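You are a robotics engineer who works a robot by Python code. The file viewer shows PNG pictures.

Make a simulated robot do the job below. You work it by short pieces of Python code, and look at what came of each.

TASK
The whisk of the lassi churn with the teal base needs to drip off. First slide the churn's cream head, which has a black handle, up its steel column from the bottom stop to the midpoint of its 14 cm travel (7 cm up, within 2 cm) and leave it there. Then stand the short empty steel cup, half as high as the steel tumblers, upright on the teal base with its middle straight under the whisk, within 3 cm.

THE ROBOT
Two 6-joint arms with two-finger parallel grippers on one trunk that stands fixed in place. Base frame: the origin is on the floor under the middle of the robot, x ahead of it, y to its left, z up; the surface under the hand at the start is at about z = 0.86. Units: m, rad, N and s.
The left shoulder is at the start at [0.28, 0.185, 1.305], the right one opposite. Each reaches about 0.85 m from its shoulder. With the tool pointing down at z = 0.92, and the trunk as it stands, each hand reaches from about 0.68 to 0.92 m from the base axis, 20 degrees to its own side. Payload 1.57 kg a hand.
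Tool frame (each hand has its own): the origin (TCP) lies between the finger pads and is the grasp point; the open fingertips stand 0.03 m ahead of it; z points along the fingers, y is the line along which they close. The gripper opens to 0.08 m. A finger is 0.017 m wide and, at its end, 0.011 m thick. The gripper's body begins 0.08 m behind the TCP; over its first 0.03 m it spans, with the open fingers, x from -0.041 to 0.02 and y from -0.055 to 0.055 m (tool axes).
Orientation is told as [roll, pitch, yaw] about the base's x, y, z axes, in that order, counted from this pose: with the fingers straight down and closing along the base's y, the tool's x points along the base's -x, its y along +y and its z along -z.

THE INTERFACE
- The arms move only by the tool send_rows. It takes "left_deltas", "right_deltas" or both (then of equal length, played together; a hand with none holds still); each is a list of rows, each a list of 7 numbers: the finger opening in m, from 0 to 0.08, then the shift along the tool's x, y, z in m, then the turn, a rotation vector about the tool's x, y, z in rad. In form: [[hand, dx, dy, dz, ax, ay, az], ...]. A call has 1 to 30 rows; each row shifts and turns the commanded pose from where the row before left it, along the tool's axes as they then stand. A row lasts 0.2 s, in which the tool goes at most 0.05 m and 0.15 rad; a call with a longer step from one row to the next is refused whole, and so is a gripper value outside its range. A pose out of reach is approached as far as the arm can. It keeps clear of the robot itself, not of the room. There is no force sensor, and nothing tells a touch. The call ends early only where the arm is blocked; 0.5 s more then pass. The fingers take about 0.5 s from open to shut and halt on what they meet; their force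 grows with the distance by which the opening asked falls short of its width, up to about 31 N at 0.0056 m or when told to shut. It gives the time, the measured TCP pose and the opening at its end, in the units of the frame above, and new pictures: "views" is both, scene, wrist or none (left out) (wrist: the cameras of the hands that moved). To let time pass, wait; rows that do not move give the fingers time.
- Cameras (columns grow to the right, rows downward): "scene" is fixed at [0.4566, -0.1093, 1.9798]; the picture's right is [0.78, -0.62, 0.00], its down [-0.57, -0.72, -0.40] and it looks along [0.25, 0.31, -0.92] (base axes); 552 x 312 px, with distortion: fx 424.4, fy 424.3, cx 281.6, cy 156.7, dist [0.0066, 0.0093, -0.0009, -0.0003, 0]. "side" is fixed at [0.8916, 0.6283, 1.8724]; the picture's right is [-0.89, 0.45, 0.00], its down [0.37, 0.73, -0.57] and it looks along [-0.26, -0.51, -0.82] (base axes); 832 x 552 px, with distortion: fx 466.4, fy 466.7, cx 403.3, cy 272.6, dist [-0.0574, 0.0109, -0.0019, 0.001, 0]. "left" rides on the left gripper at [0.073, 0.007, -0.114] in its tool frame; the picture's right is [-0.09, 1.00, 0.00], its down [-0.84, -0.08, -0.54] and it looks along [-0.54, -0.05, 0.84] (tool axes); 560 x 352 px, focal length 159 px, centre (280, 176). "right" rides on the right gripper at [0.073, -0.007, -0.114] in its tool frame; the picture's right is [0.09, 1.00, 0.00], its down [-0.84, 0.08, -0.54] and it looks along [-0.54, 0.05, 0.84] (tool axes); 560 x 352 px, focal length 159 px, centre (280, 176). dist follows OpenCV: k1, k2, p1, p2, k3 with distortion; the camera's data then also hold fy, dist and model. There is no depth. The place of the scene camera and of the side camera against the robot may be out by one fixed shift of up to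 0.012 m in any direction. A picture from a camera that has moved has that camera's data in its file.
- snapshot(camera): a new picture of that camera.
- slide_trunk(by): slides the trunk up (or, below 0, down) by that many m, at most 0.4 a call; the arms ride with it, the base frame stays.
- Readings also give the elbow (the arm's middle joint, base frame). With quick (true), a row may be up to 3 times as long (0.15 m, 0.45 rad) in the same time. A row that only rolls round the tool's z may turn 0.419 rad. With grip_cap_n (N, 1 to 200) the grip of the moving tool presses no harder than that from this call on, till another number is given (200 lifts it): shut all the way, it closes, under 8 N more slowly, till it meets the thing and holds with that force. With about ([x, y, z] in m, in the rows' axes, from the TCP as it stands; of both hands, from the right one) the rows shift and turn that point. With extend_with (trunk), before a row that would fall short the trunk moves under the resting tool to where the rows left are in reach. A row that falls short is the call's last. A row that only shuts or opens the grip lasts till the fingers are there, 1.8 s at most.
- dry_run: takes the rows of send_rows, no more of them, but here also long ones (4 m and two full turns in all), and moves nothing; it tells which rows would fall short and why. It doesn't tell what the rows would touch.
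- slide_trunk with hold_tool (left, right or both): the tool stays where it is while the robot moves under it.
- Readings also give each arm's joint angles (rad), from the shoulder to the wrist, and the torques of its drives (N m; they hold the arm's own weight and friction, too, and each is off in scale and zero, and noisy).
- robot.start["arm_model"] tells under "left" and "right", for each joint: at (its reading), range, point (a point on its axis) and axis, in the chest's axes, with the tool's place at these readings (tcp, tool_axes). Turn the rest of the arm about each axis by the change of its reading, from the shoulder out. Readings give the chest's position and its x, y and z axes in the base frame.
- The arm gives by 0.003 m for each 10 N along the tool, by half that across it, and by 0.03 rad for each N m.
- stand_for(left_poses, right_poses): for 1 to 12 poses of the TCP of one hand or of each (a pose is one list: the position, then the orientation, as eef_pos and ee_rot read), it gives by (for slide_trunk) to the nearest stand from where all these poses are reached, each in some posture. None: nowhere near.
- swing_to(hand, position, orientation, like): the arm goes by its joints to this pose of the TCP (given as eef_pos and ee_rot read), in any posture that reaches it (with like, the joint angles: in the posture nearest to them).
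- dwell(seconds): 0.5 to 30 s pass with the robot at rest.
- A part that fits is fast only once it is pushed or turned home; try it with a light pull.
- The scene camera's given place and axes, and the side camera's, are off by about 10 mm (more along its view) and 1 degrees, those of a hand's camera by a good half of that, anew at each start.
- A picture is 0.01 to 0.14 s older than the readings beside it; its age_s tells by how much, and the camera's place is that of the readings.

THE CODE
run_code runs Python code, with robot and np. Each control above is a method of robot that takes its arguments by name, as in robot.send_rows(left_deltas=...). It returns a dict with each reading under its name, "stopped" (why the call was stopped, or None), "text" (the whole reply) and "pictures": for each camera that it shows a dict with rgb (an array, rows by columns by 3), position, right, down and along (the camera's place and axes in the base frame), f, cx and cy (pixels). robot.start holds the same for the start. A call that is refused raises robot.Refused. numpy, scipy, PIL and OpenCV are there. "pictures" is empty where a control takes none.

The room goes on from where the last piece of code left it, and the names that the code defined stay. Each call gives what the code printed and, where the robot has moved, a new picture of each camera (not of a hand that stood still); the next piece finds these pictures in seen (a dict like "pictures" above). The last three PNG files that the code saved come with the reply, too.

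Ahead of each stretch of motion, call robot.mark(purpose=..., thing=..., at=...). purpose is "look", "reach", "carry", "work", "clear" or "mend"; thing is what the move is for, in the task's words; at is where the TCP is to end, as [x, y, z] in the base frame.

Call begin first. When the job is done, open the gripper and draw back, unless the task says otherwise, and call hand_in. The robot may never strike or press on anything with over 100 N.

Request:
begin()

```text
The code runs in /workdir/runs/start0.
clock: 0.0
left_eef_pos: [0.5579, 0.3018, 1.4418]
left_ee_rot: [0.0, -0.001, -0.001]
left_gripper_width: 0.0801
left_joint angles: [0.401, -0.08, 0.0, 1.663, 0.0, 1.557, -0.401]
left_joint torques: [0.18, -6.95, -0.03, -7.12, -0.02, 0.01, 0.01]
left_elbow: [0.2881, 0.1873, 1.6327]
right_eef_pos: [0.5868, -0.1649, 1.3879]
right_ee_rot: [-0.001, -0.001, 0.0]
right_gripper_width: 0.0798
right_joint angles: [-0.066, -0.065, 0.0, 1.834, 0.0, 1.372, 0.066]
right_joint torques: [-0.34, -6.53, 0.14, -4.92, -0.05, 0.05, -0.06]
right_elbow: [0.2928, -0.1842, 1.636]
trunk travel left (down, up): [-0.9, 0.09]
chest position: [0.2805, 0.0008, 1.3048]
chest axes: [[1.0, 0.0, -0.0001], [0.0, 1.0, 0.0], [0.0001, 0.0, 1.0]]
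at 0 s; pictures: scene, right, left, side
```

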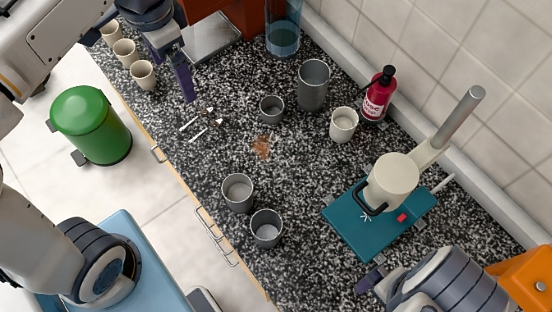

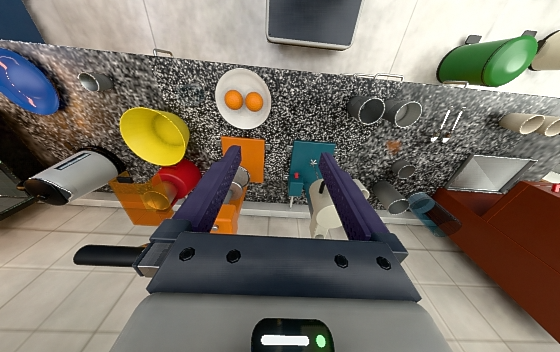

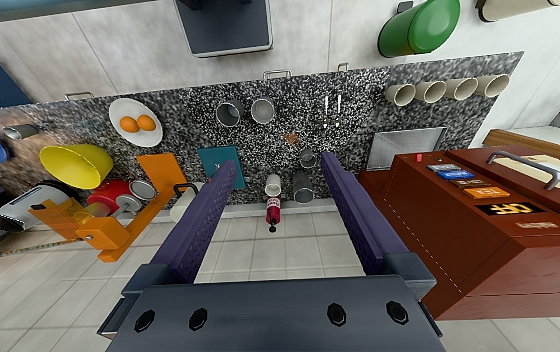

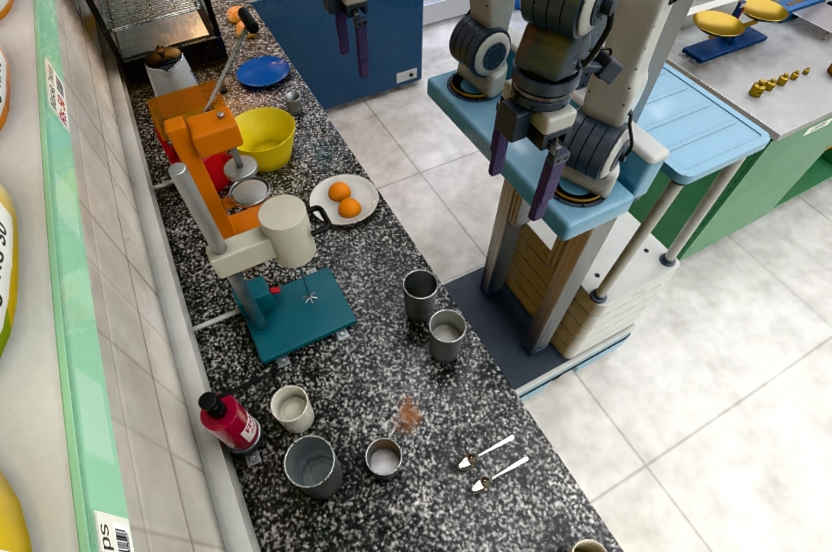

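```python
from PIL import Image
import cv2
S=robot.start
print(S.keys())
P=S['pictures']
for k,v in P.items():
    print(k,{a:b for a,b in v.items() if a!='rgb'})
print(S['arm_model'])
def crop(p,box,s,name):
    im=Image.fromarray(p['rgb'].astype(np.uint8)).crop(box)
    im=im.resize((im.width*s,im.height*s),Image.BICUBIC); im.save(name)
crop(P['side'],(150,140,400,400),4,'a.png')
crop(P['scene'],(300,60,520,290),5,'b.png')
crop(P['side'],(240,250,500,520),4,'c.png')
```

```text
dict_keys(['stopped', 'text', 'clock', 'left_eef_pos', 'left_ee_rot', 'left_gripper_width', 'left_joint angles', 'left_joint torques', 'left_elbow', 'right_eef_pos', 'right_ee_rot', 'right_gripper_width', 'right_joint angles', 'right_joint torques', 'right_elbow', 'trunk travel left (down, up)', 'chest position', 'chest axes', 'pictures', 'arm_model'])
scene {'position': array([ 0.4566, -0.1093,  1.9798]), 'right': array([ 0.7812, -0.6243,  0.    ]), 'down': array([-0.5724, -0.7162, -0.3991]), 'along': array([ 0.2492,  0.3118, -0.9169]), 'f': 424.4, 'cx': 281.6, 'cy': 156.7, 'fy': 424.3, 'dist': array([ 0.0066,  0.0093, -0.0009, -0.0003,  0.    ]), 'model': 'radial', 'age_s': 0.053}
right {'position': array([ 0.5148, -0.1716,  1.501 ]), 'right': array([-0.0921,  0.9958, -0.0019]), 'down': array([0.8379, 0.0786, 0.5402]), 'along': array([ 0.538 ,  0.0482, -0.8416]), 'f': 158.7, 'cx': 280.0, 'cy': 176.0, 'age_s': 0.053}
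left {'position': array([0.485 , 0.3085, 1.5548]), 'right': array([9.290e-02, 9.957e-01, 1.000e-04]), 'down': array([ 0.8358, -0.0781,  0.5434]), 'along': array([ 0.5411, -0.0504, -0.8395]), 'f': 158.7, 'cx': 280.0, 'cy': 176.0, 'age_s': 0.023}
side {'position': array([0.8916, 0.6283, 1.8724]), 'right': array([-0.8935,  0.4491,  0.    ]), 'down': array([ 0.368 ,  0.7322, -0.5732]), 'along': array([-0.2574, -0.5122, -0.8194]), 'f': 466.4, 'cx': 403.3, 'cy': 272.6, 'fy': 466.7, 'dist': array([-0.0574,  0.0109, -0.0019,  0.001 ,  0.    ]), 'model': 'radial', 'age_s': 0.047}
{'left': {'at': [0.4009, -0.08081, 0.0, 1.66382, 0.00035, 1.55683, -0.40143], 'range': [[-1.95477, 1.95477], [-0.31416, 2.70526], [0.0, 0.0], [0.03491, 2.56563], [-2.86234, 2.86234], [-2.00713, 2.00713], [-3.00197, 3.00197]], 'point': [[-0.0001, 0.185, -0.0999], [-0.0001, 0.185, 0.0001], [-0.0074, 0.1819, 0.0984], [0.0081, 0.1884, 0.3305], [0.0943, 0.225, 0.3649], [0.2767, 0.3023, 0.3624], [0.2768, 0.3024, 0.2924]], 'axis': [[-0.0001, 0.0, 1.0], [-0.3903, 0.9207, 0.0], [0.0, 0.0, 0.0], [-0.3903, 0.9207, 0.0], [-0.9206, -0.3903, 0.0122], [-0.3903, 0.9207, -0.0004], [-0.0017, -0.0003, 1.0]], 'slides': [False, False, False, False, False, False, False], 'tcp': [0.2771, 0.3024, 0.1374], 'tool_axes': [[-1.0, 0.0005, -0.0017], [0.0005, 1.0, 0.0003], [0.0017, 0.0003, -1.0]]}, 'right': {'at': [-0.06562, -0.06458, 0.0, 1.83452, 0.0, 1.37183, 0.06562], 'range': [[-1.95477, 1.95477], [-0.31416, 2.70526], [0.0, 0.0], [0.03491, 2.56563], [-2.86234, 2.86234], [-2.00713, 2.00713], [-3.00197, 3.00197]], 'point': [[-0.0001, -0.185, -0.0999], [-0.0001, -0.185, 0.0001], [-0.0065, -0.1854, 0.0985], [0.014, -0.1841, 0.3303], [0.1123, -0.1776, 0.3467], [0.3061, -0.1649, 0.3075], [0.3061, -0.1649, 0.2375]], 'axis': [[0.0001, 0.0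, -1.0], [-0.0656, 0.9978, 0.0], [0.0, 0.0, 0.0], [-0.0656, 0.9978, 0.0], [0.9782, 0.0643, -0.1976], [-0.0656, 0.9978, -0.0001], [0.0, -0.0001, -1.0]], 'slides': [False, False, False, False, False, False, False], 'tcp': [0.3061, -0.1649, 0.0825], 'tool_axes': [[-1.0, 0.0001, 0.0], [0.0001, 1.0, -0.0001], [0.0, -0.0001, -1.0]]}}
at 0 s; pictures: a.png, b.png, c.png
```

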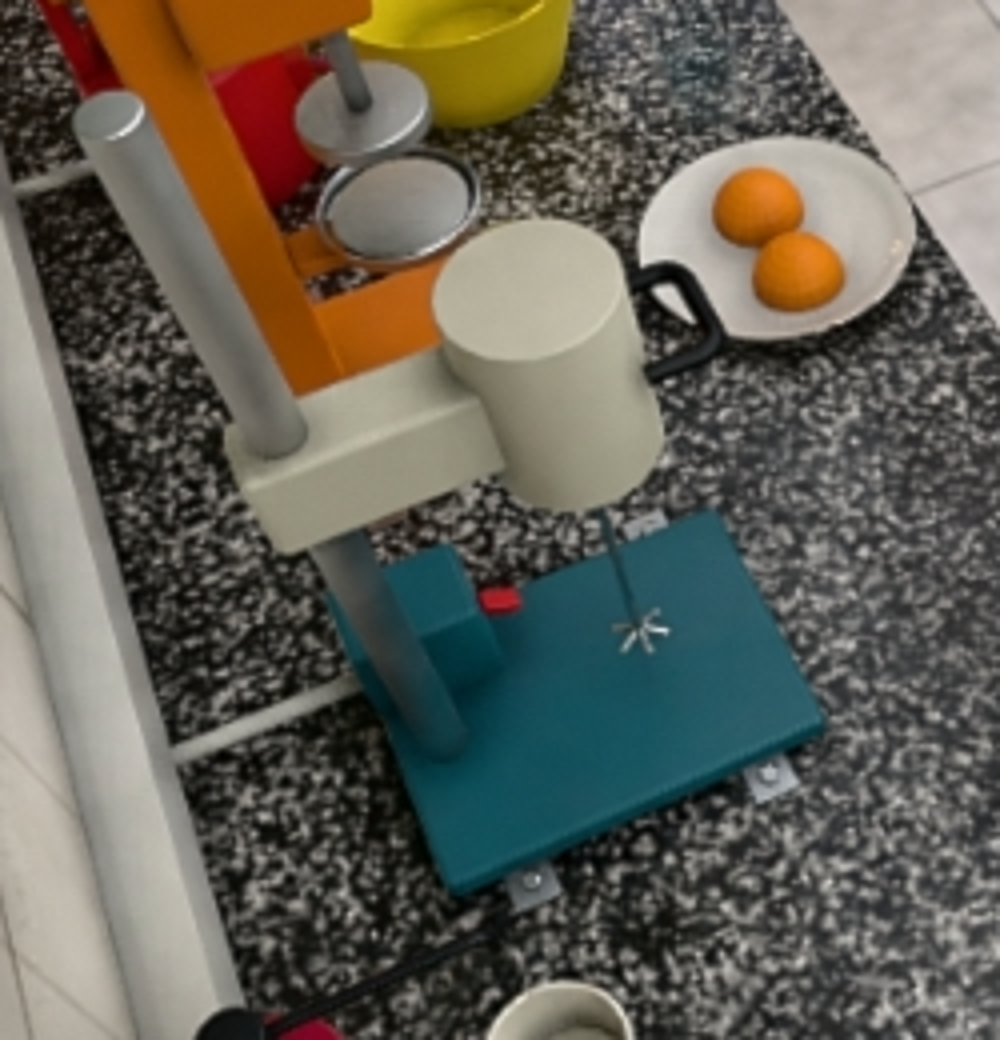

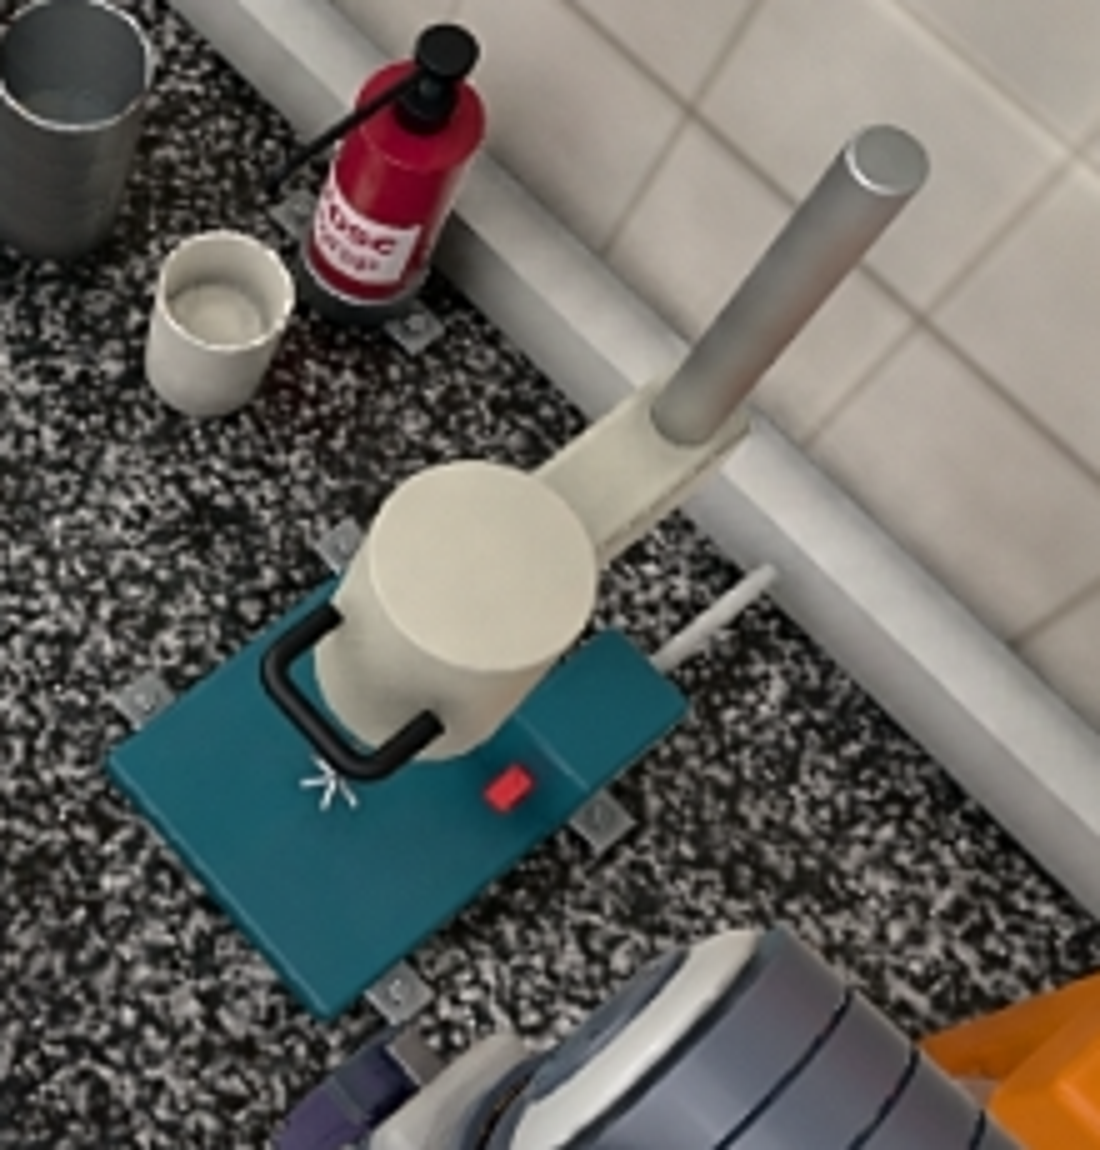

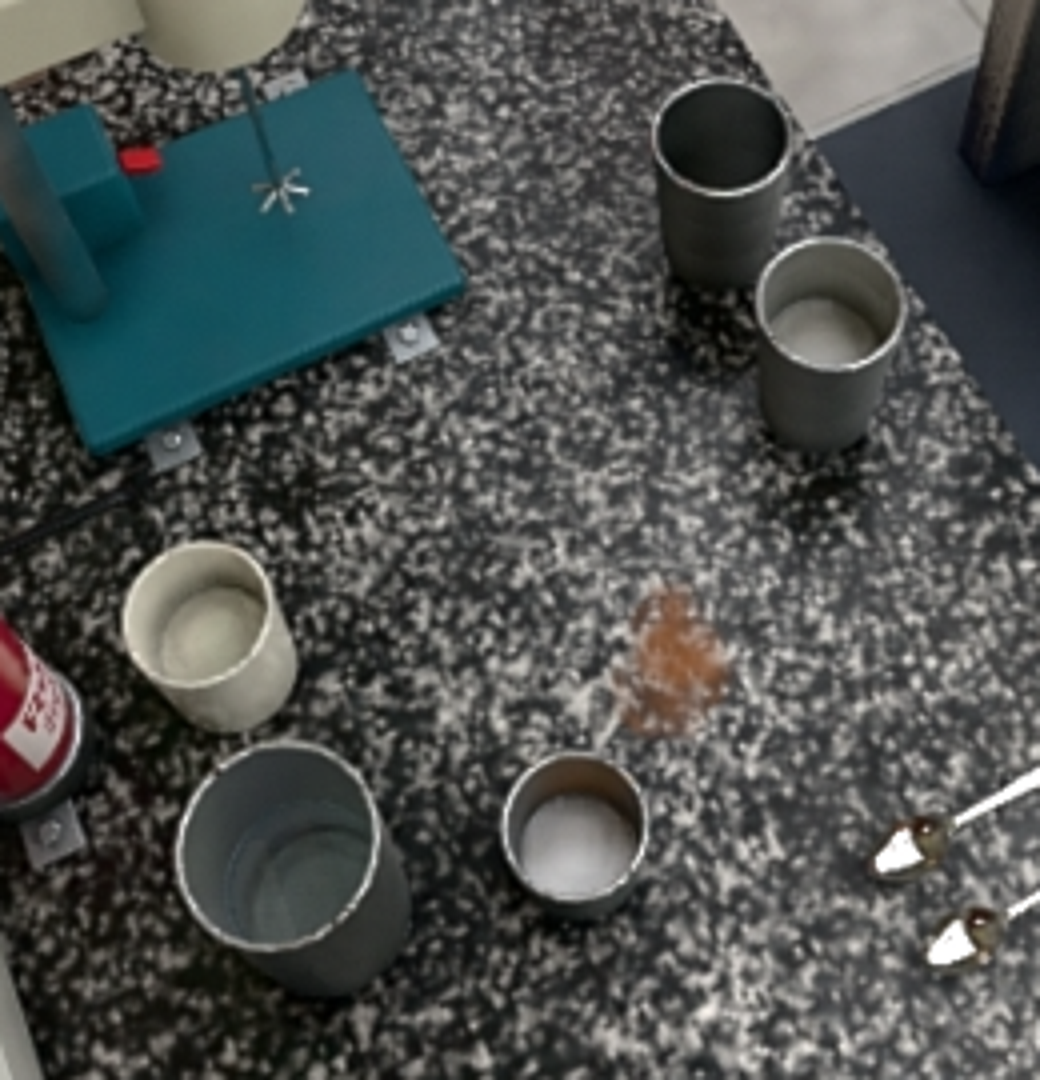

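```python
def ray(p,u,v):
    f=p['f']; fy=p.get('fy',f)
    if 'dist' in p:
        K=np.array([[f,0,p['cx']],[0,fy,p['cy']],[0,0,1]])
        x,y=cv2.undistortPoints(np.array([[[u,v]]],float),K,np.array(p['dist'],float))[0,0]
    else: x,y=(u-p['cx'])/f,(v-p['cy'])/fy
    d=np.array(p['along'])+x*np.array(p['right'])+y*np.array(p['down'])
    return np.array(p['position']),d/np.linalg.norm(d)
def proj(p,X):
    X=np.atleast_2d(X)-p['position']
    c=np.stack([X@p['right'],X@p['down'],X@p['along']],1)
    f=p['f']; fy=p.get('fy',f)
    K=np.array([[f,0,p['cx']],[0,fy,p['cy']],[0,0,1]])
    return cv2.projectPoints(c,np.zeros(3),np.zeros(3),K,np.array(p.get('dist',np.zeros(5)),float))[0][:,0]
def tri(*obs):
    A=np.zeros((3,3));b=np.zeros(3);R=[]
    for p,u,v in obs:
        o,d=ray(p,u,v);M=np.eye(3)-np.outer(d,d);A+=M;b+=M@o;R.append((o,M))
    X=np.linalg.solve(A,b)
    return X.round(4),[round(float(np.linalg.norm(M@(X-o))),4) for o,M in R]
def onz(p,u,v,z):
    o,d=ray(p,u,v);return (o+d*(z-o[2])/d[2]).round(4)
def A_(x,y): return (P['side'],150+(x+.5)/4-.5,140+(y+.5)/4-.5)
def B_(x,y): return (P['scene'],300+(x+.5)/5-.5,60+(y+.5)/5-.5)
def C_(x,y): return (P['side'],240+(x+.5)/4-.5,250+(y+.5)/4-.5)
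print('col top',tri(A_(109,116),B_(886,160)))
print('head top',tri(A_(528,290),B_(483,565)))
print('whisk',tri(A_(641,632),B_(329,783)))
print('base front left top',tri(A_(824,718),B_(108,757)))
print('base front right top',tri(A_(716,510),B_(322,1008)))
print('red',tri(A_(500,598),B_(508,787)))
print('screw FL',tri(A_(769,775),B_(146,697)))
print('screw FR',tri(A_(645,522),B_(398,990)))
print('handle L corner',tri(A_(717,338),B_(272,665)))
print('handle R corner',tri(A_(675,272),B_(368,769)))
print('handle L root',tri(A_(650,373),B_(335,612)))
print('cream cup',tri(C_(199,615),B_(227,290)))
crop(P['scene'],(170,30,390,260),5,'a.png')
crop(P['right'],(260,70,460,250),5,'b.png')
crop(P['left'],(150,70,370,250),5,'c.png')
```

```text
col top (array([ 0.9585, -0.0156,  1.3726]), [0.0071, 0.0071])
head top (array([ 0.8245, -0.0148,  1.2082]), [0.0047, 0.0047])
whisk (array([ 0.8208, -0.0136,  0.8981]), [0.0052, 0.0052])
base front left top (array([0.7429, 0.0753, 0.8714]), [0.0015, 0.0015])
base front right top (array([ 0.743 , -0.0958,  0.8761]), [0.0042, 0.0042])
red (array([ 0.8913, -0.0738,  0.9018]), [0.0053, 0.0053])
screw FL (array([0.786 , 0.09  , 0.8582]), [0.0025, 0.0025])
screw FR (array([ 0.7852, -0.1146,  0.8648]), [0.0066, 0.0066])
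handle L corner (array([0.7465, 0.0137, 1.1628]), [0.003, 0.003])
handle R corner (array([ 0.7485, -0.0418,  1.1585]), [0.0032, 0.0032])
handle L root (array([0.784 , 0.0154, 1.1576]), [0.0028, 0.0028])
cream cup (array([0.9559, 0.2297, 0.9307]), [0.0003, 0.0003])
at 0 s; pictures: a.png, b.png, c.png
```

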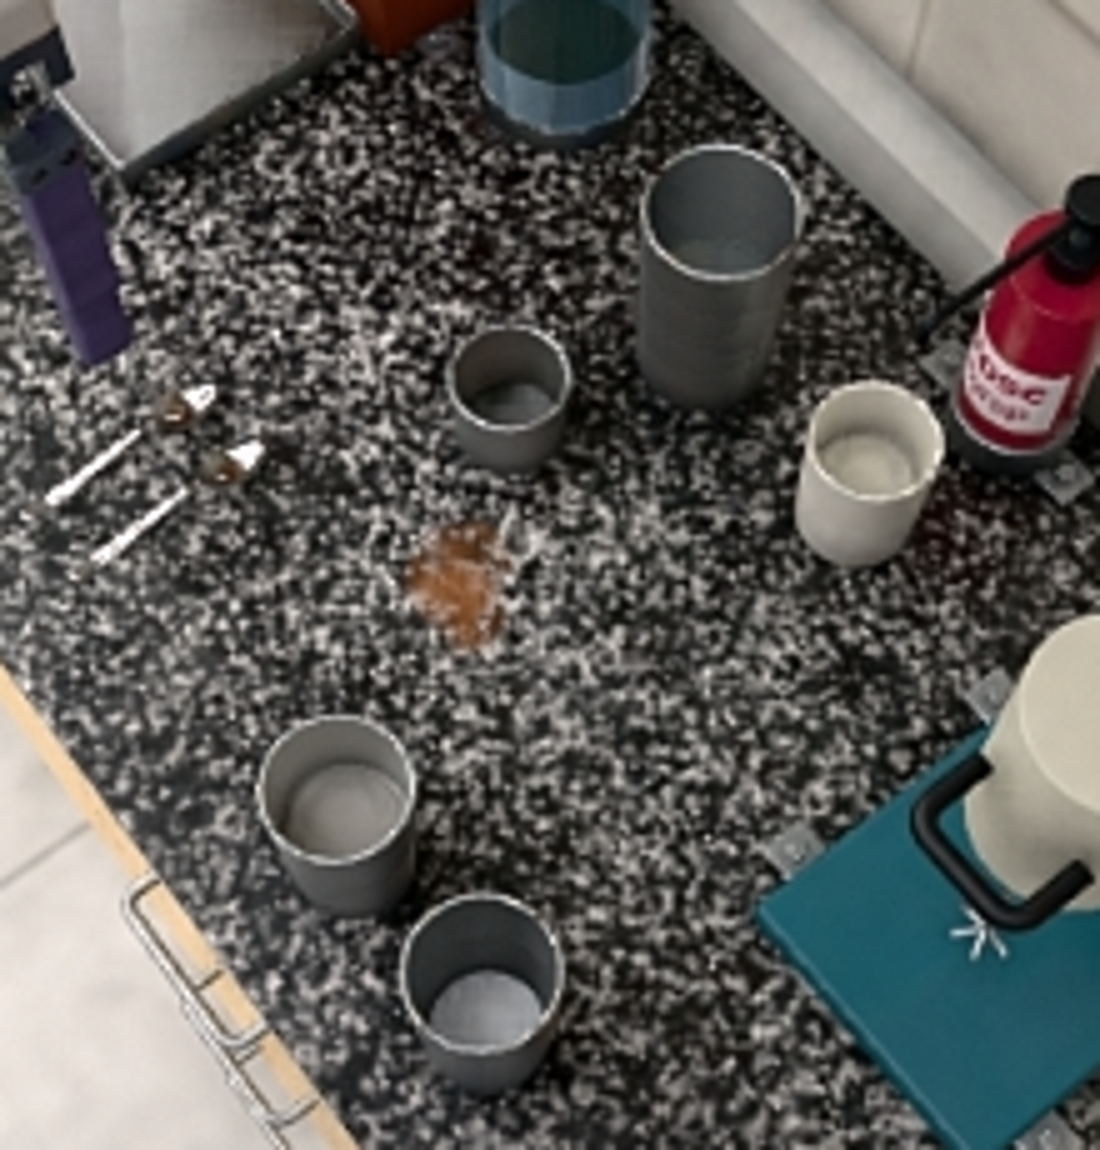

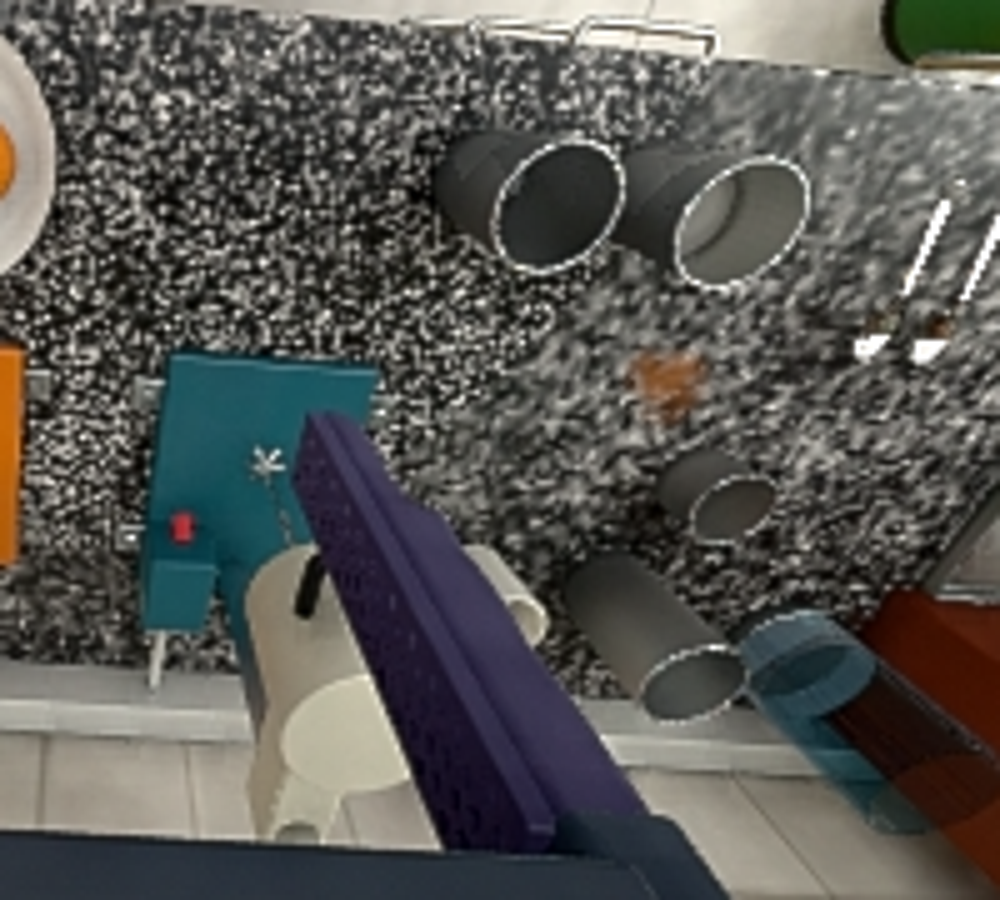

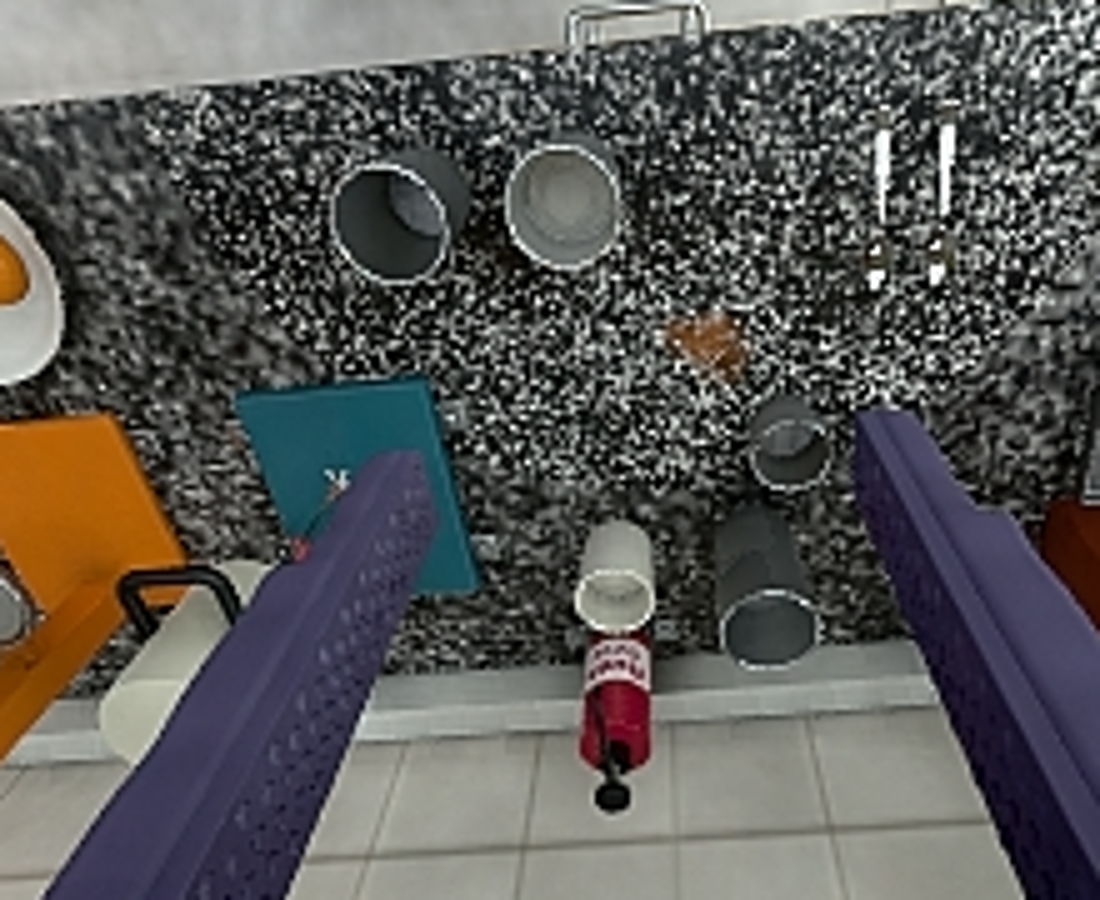

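```python
from scipy.spatial.transform import Rotation as Rot
from scipy.optimize import least_squares
R0=np.diag([-1.,1,-1])
def Rof(rpy): return Rot.from_euler('xyz',rpy).as_matrix()@R0
from PIL import ImageDraw
def cropm(p,box,s,name,pts=(),lines=()):
    im=Image.fromarray(p['rgb'].astype(np.uint8)).crop(box)
    im=im.resize((im.width*s,im.height*s),Image.BICUBIC)
    d=ImageDraw.Draw(im)
    def t(X):
        uv=proj(p,np.array(X,float)); return (uv-np.array(box[:2])+.5)*s-.5
    if len(pts):
        for x,y in t(pts): d.ellipse([x-2,y-2,x+2,y+2],fill=(0,255,0))
    for L in lines:
        d.line([tuple(q) for q in t(L)],fill=(255,255,0),width=1)
    im.save(name)
tips=[]
for h in ['left','right']:
    p=np.array(S[h+'_eef_pos']);R=Rof(S[h+'_ee_rot'])
    for sy in (-1,1):
        for yy in (0.04,0.051):
            for xx in (-.0085,.0085):
                tips.append(p+R@np.array([xx,sy*yy,.03]))
cropm(P['side'],(470,100,590,240),8,'a.png',tips)
cropm(P['side'],(310,0,400,90),10,'b.png',tips)
cropm(P['scene'],(130,20,230,120),10,'c.png',tips)
print(proj(P['scene'],tips))
```

```text
[[188.22818713  91.4614068 ]
 [179.06805964  97.30178926]
 [192.16288511  96.20048429]
 [182.98118091 102.10165443]
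 [160.7564057   58.37706343]
 [151.75203888  63.80204432]
 [157.12847266  54.00850297]
 [148.14530166  59.37979659]
 [405.80951907 331.94385936]
 [396.84233112 340.49455864]
 [411.68944015 338.88413993]
 [402.7102451  347.54101828]
 [365.17981822 283.99469101]
 [356.3082208  291.83508051]
 [359.86643803 277.72479835]
 [351.0089627  285.4751349 ]]
at 0 s; pictures: a.png, b.png, c.png
```

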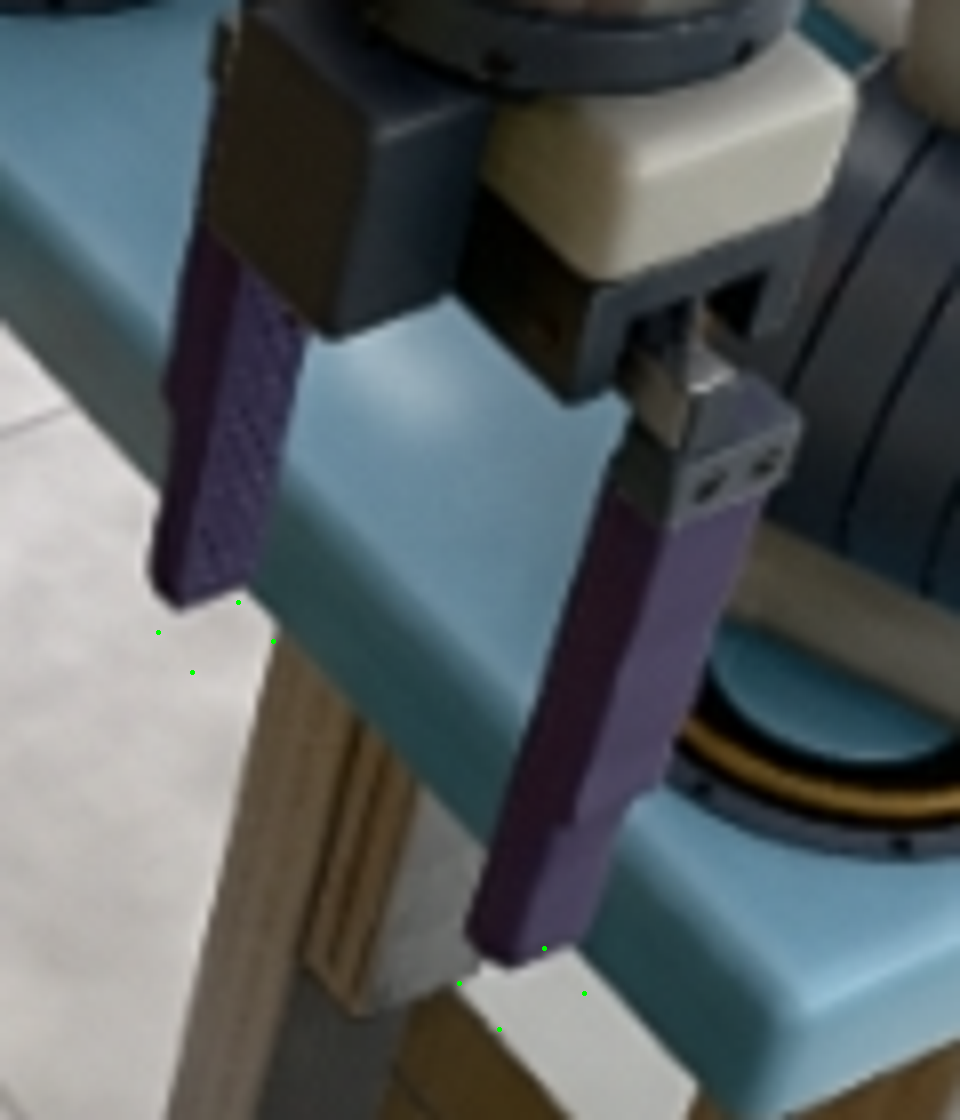

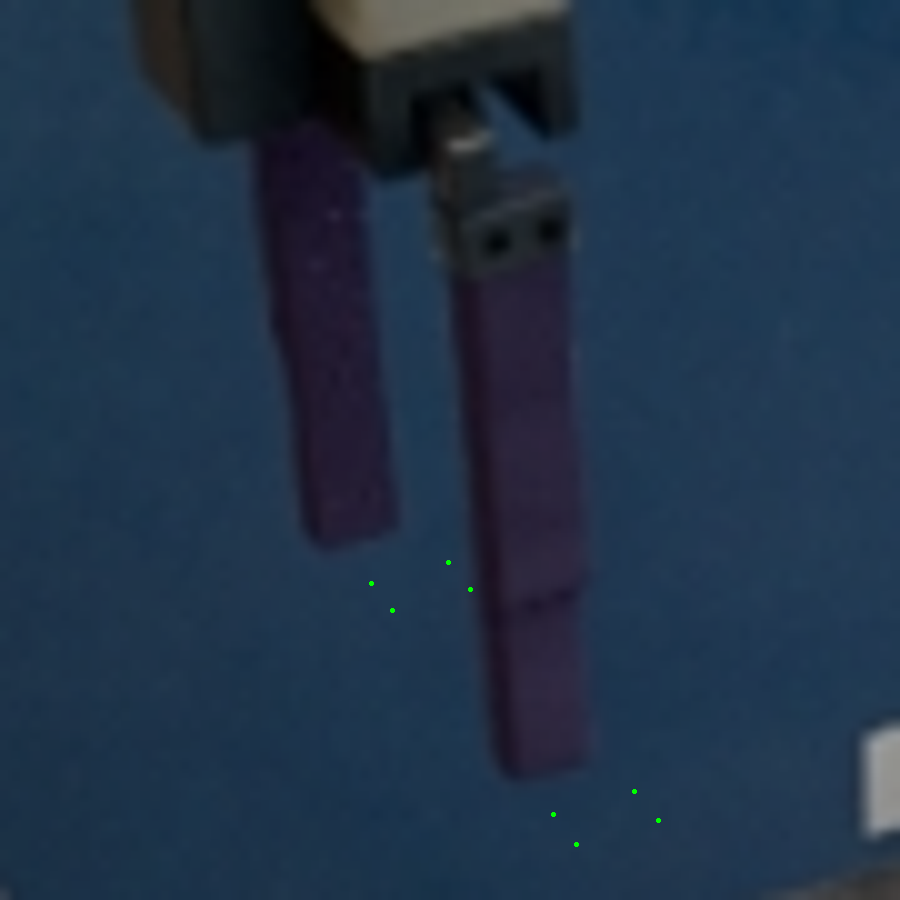

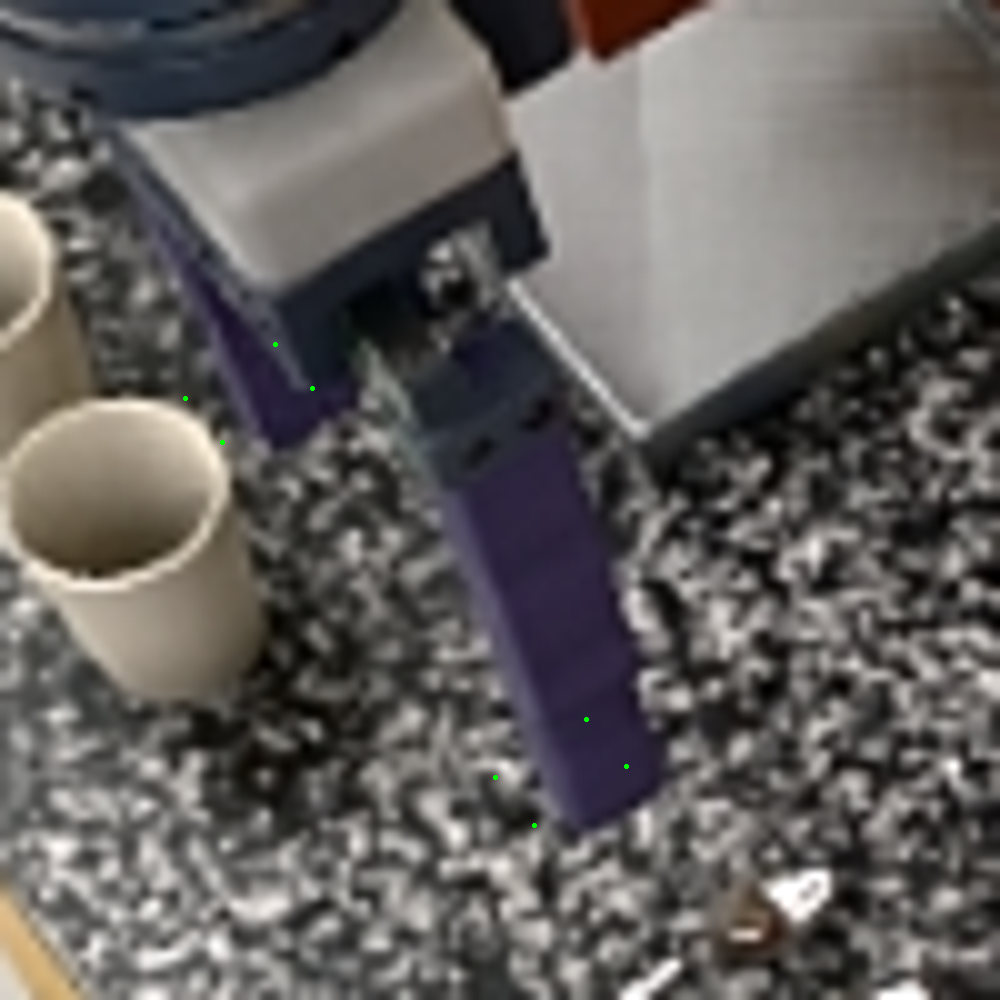

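```python
def px(x0,y0,s): return lambda x,y:(x0+(x+.5)/s-.5,y0+(y+.5)/s-.5)
a=px(150,140,4);b=px(300,60,5);c=px(240,250,4);d=px(170,30,5);e=px(260,70,5);f=px(150,70,5)
OBS={
'whisk':dict(side=a(641,632),scene=b(329,783),right=e(267,462),left=f(338,482)),
'FL':dict(side=a(824,718),scene=b(108,757),right=e(378,372),left=f(425,380)),
'FR':dict(side=a(716,510),scene=b(322,1008),right=e(172,355),left=f(237,397)),
'BL':dict(side=a(452,885),left=f(478,585)),
'red':dict(side=a(500,598),scene=b(508,787),right=e(182,527)),
't1':dict(side=c(721,137),scene=d(482,974),right=e(560,206),left=f(389,224)),
't2':dict(side=c(831,303),scene=d(337,789),right=e(742,223),left=f(563,206)),
'cup':dict(side=c(575,826),scene=d(510,379),right=e(733,510),left=f(790,455)),
'big':dict(side=c(279,846),scene=d(721,211),right=e(692,684),left=f(769,628)),
'cream':dict(side=c(199,615),scene=d(875,440),left=f(615,600)),
'headtop':dict(side=a(528,290),scene=b(483,565),right=e(352,733)),
'coltop':dict(side=a(109,116),scene=b(886,160)),
'pump':dict(side=(208,400),scene=b(447,50),left=f(612,796)),
'sFL':dict(side=a(769,775),scene=b(146,697)),
'sFR':dict(side=a(645,522),scene=b(398,990)),
'hL':dict(side=a(717,338),scene=b(272,665),left=f(215,577)),
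'hR':dict(side=a(675,272),scene=b(368,769),left=f(126,582)),
'hLroot':dict(side=a(650,373),scene=b(335,612)),
'hRroot':dict(scene=b(437,720),right=e(305,612)),
'stain':dict(side=c(672,660),scene=d(462,585),right=e(668,385),left=f(712,345)),
}
def tp(h,v): return np.array(S[h+'_eef_pos'])+Rof(S[h+'_ee_rot'])@np.array(v)
KN=[('side',tp('left',[0,-.04,.03]),px(470,100,8)(214,597)),('side',tp('left',[0,.050,.03]),px(470,100,8)(544,957)),
('side',tp('right',[0,-.04,.03]),px(310,0,10)(362,541)),('side',tp('right',[0,.050,.03]),px(310,0,10)(550,773)),
('scene',tp('left',[0,-.050,.03]),px(130,20,10)(623,810)),('scene',tp('left',[0,.04,.03]),px(130,20,10)(322,425))]
cams=['side','scene','left','right']
def corr(p,x):
    q=dict(p);Rr=Rot.from_rotvec(x[3:]).as_matrix()
    q['position']=np.array(p['position'])+x[:3]
    for k in('right','down','along'): q[k]=Rr@np.array(p[k])
    return q
names=list(OBS)
X0=np.array([tri(*[(P[k],*uv) for k,uv in OBS[n].items()])[0] for n in names])
def res(x):
    C={k:corr(P[k],x[6*i:6*i+6]) for i,k in enumerate(cams)}
    X=x[24:].reshape(-1,3);r=[]
    for n,Xn in zip(names,X):
        for k,uv in OBS[n].items(): r+=list((proj(C[k],Xn)[0]-uv)/(0.6 if n!='stain' else 1.5))
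    for k,Xk,uv in KN: r+=list((proj(C[k],Xk)[0]-uv)/1.0)
    for i,k in enumerate(cams):
        s=(.011,.014) if i<2 else (.004,.008)
        r+=list(x[6*i:6*i+3]/s[0])+list(x[6*i+3:6*i+6]/s[1])
    return np.array(r)
sol=least_squares(res,np.r_[np.zeros(24),X0.ravel()],loss='soft_l1')
CX={k:sol.x[6*i:6*i+6] for i,k in enumerate(cams)}
C={k:corr(P[k],CX[k]) for k in cams}
for k in cams: print(k,CX[k].round(4))
PT=dict(zip(names,sol.x[24:].reshape(-1,3)))
for n in names: print(n,PT[n].round(4),[ (k,(proj(C[k],PT[n])[0]-uv).round(1).tolist()) for k,uv in OBS[n].items()])
for k,Xk,uv in KN: print(k,(proj(C[k],Xk)[0]-uv).round(1))
```

```text
side [-0.0008 -0.0063 -0.0173 -0.0004  0.0006 -0.0156]
scene [-0.0059  0.0029  0.0041  0.0008 -0.0037  0.0058]
left [ 0.0001  0.0011 -0.0037  0.0043  0.0022  0.003 ]
right [ 0.0007  0.0008  0.002   0.0033 -0.0005 -0.0034]
whisk [ 0.8146 -0.0056  0.9066] [('side', [0.4, -0.3]), ('scene', [0.6, -0.6]), ('right', [-0.6, -0.1]), ('left', [0.7, -0.5])]
FL [0.7383 0.0819 0.8753] [('side', [-0.3, 0.2]), ('scene', [-0.2, 0.1]), ('right', [0.3, -0.2]), ('left', [-0.5, 0.2])]
FR [ 0.7375 -0.0889  0.8782] [('side', [-0.3, 0.1]), ('scene', [-0.0, 0.2]), ('right', [0.9, -0.2]), ('left', [-0.1, 0.2])]
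BL [0.9716 0.0815 0.8713] [('side', [0.1, 0.1]), ('left', [-0.2, 0.1])]
red [ 0.8834 -0.0656  0.9097] [('side', [0.1, 0.0]), ('scene', [0.2, -0.0]), ('right', [0.1, -0.1])]
t1 [0.5862 0.1219 0.977 ] [('side', [0.3, -0.2]), ('scene', [0.1, -0.2]), ('right', [-0.4, -0.1]), ('left', [0.2, 0.1])]
t2 [0.5859 0.2421 0.9765] [('side', [0.0, 0.0]), ('scene', [-0.1, 0.1]), ('right', [0.0, -0.0]), ('left', [0.0, 0.2])]
cup [0.8219 0.4066 0.9142] [('side', [-0.0, -0.1]), ('scene', [-0.0, -0.2]), ('right', [-0.1, 0.0]), ('left', [0.1, -0.2])]
big [0.9477 0.3754 1.0033] [('side', [0.1, 0.0]), ('scene', [0.0, 0.2]), ('right', [-0.1, 0.5]), ('left', [0.1, 0.0])]
cream [0.9469 0.235  0.9446] [('side', [-0.1, -0.1]), ('scene', [-0.1, -0.1]), ('left', [0.0, -0.2])]
headtop [ 0.819  -0.0076  1.2075] [('side', [-0.0, 0.1]), ('scene', [0.3, 0.4]), ('right', [1.1, 0.1])]
coltop [ 0.9506 -0.0068  1.3734] [('side', [0.3, 0.1]), ('scene', [0.3, -0.1])]
pump [1.0624 0.2238 1.0819] [('side', [-0.2, -0.1]), ('scene', [-0.2, 0.1]), ('left', [0.1, -0.0])]
sFL [0.7807 0.0964 0.8648] [('side', [0.1, 0.0]), ('scene', [0.1, -0.0])]
sFR [ 0.7788 -0.1067  0.8695] [('side', [0.6, 0.1]), ('scene', [0.6, -0.1])]
hL [0.7421 0.0216 1.1618] [('side', [-0.2, 0.2]), ('scene', [-0.2, -0.1]), ('left', [-0.5, -0.1])]
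hR [ 0.7436 -0.0344  1.1576] [('side', [-0.6, -0.3]), ('scene', [-0.4, 0.1]), ('left', [0.3, -0.1])]
hLroot [0.7789 0.0232 1.1579] [('side', [-0.4, -0.1]), ('scene', [-0.4, 0.1])]
hRroot [ 0.7787 -0.0366  1.1602] [('scene', [-0.5, -0.0]), ('right', [-0.7, 0.4])]
stain [0.7334 0.3405 0.8596] [('side', [-0.2, 0.2]), ('scene', [-0.2, -0.1]), ('right', [0.3, -0.2]), ('left', [-0.8, -0.1])]
side [0.9 0.6]
side [-0.4 -0.4]
side [0.  0.1]
side [ 0.3 -0.2]
scene [ 0.6 -0.5]
scene [-0.   0.4]
at 0 s; pictures: none, as the robot has not moved
```

```python
def circ(c,r,n=48):
    t=np.linspace(0,2*np.pi,n+1);return np.array(c)+np.c_[r*np.cos(t),r*np.sin(t),0*t]
hx,hy=0.818,-0.0065
Lm=[circ([hx,hy,1.2075],.042),circ([hx,hy,1.105],.042),np.array([[.78,hy+.03,1.159],[.739,hy+.03,1.159],[.739,hy-.03,1.159],[.78,hy-.03,1.159]]),np.array([[hx,hy,1.1],[hx,hy,.906]])]
cropm(C['side'],(230,180,360,320),8,'a.png',lines=Lm)
cropm(C['scene'],(335,135,440,240),10,'b.png',lines=Lm)
cu=PT['cup']
Lc=[circ(cu,.035),circ([cu[0],cu[1],.86],.032)]
cropm(C['side'],(355,430,415,490),10,'c1.png',lines=Lc)
cropm(C['scene'],(250,85,295,130),13,'c2.png',lines=Lc)
im=Image.new('RGB',(1200,600));im.paste(Image.open('c1.png'),(0,0));im.paste(Image.open('c2.png'),(600,0));
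import os;os.remove('c1.png');os.remove('c2.png');im.save('c.png')
```

```text
at 0 s; pictures: a.png, b.png, c.png
```

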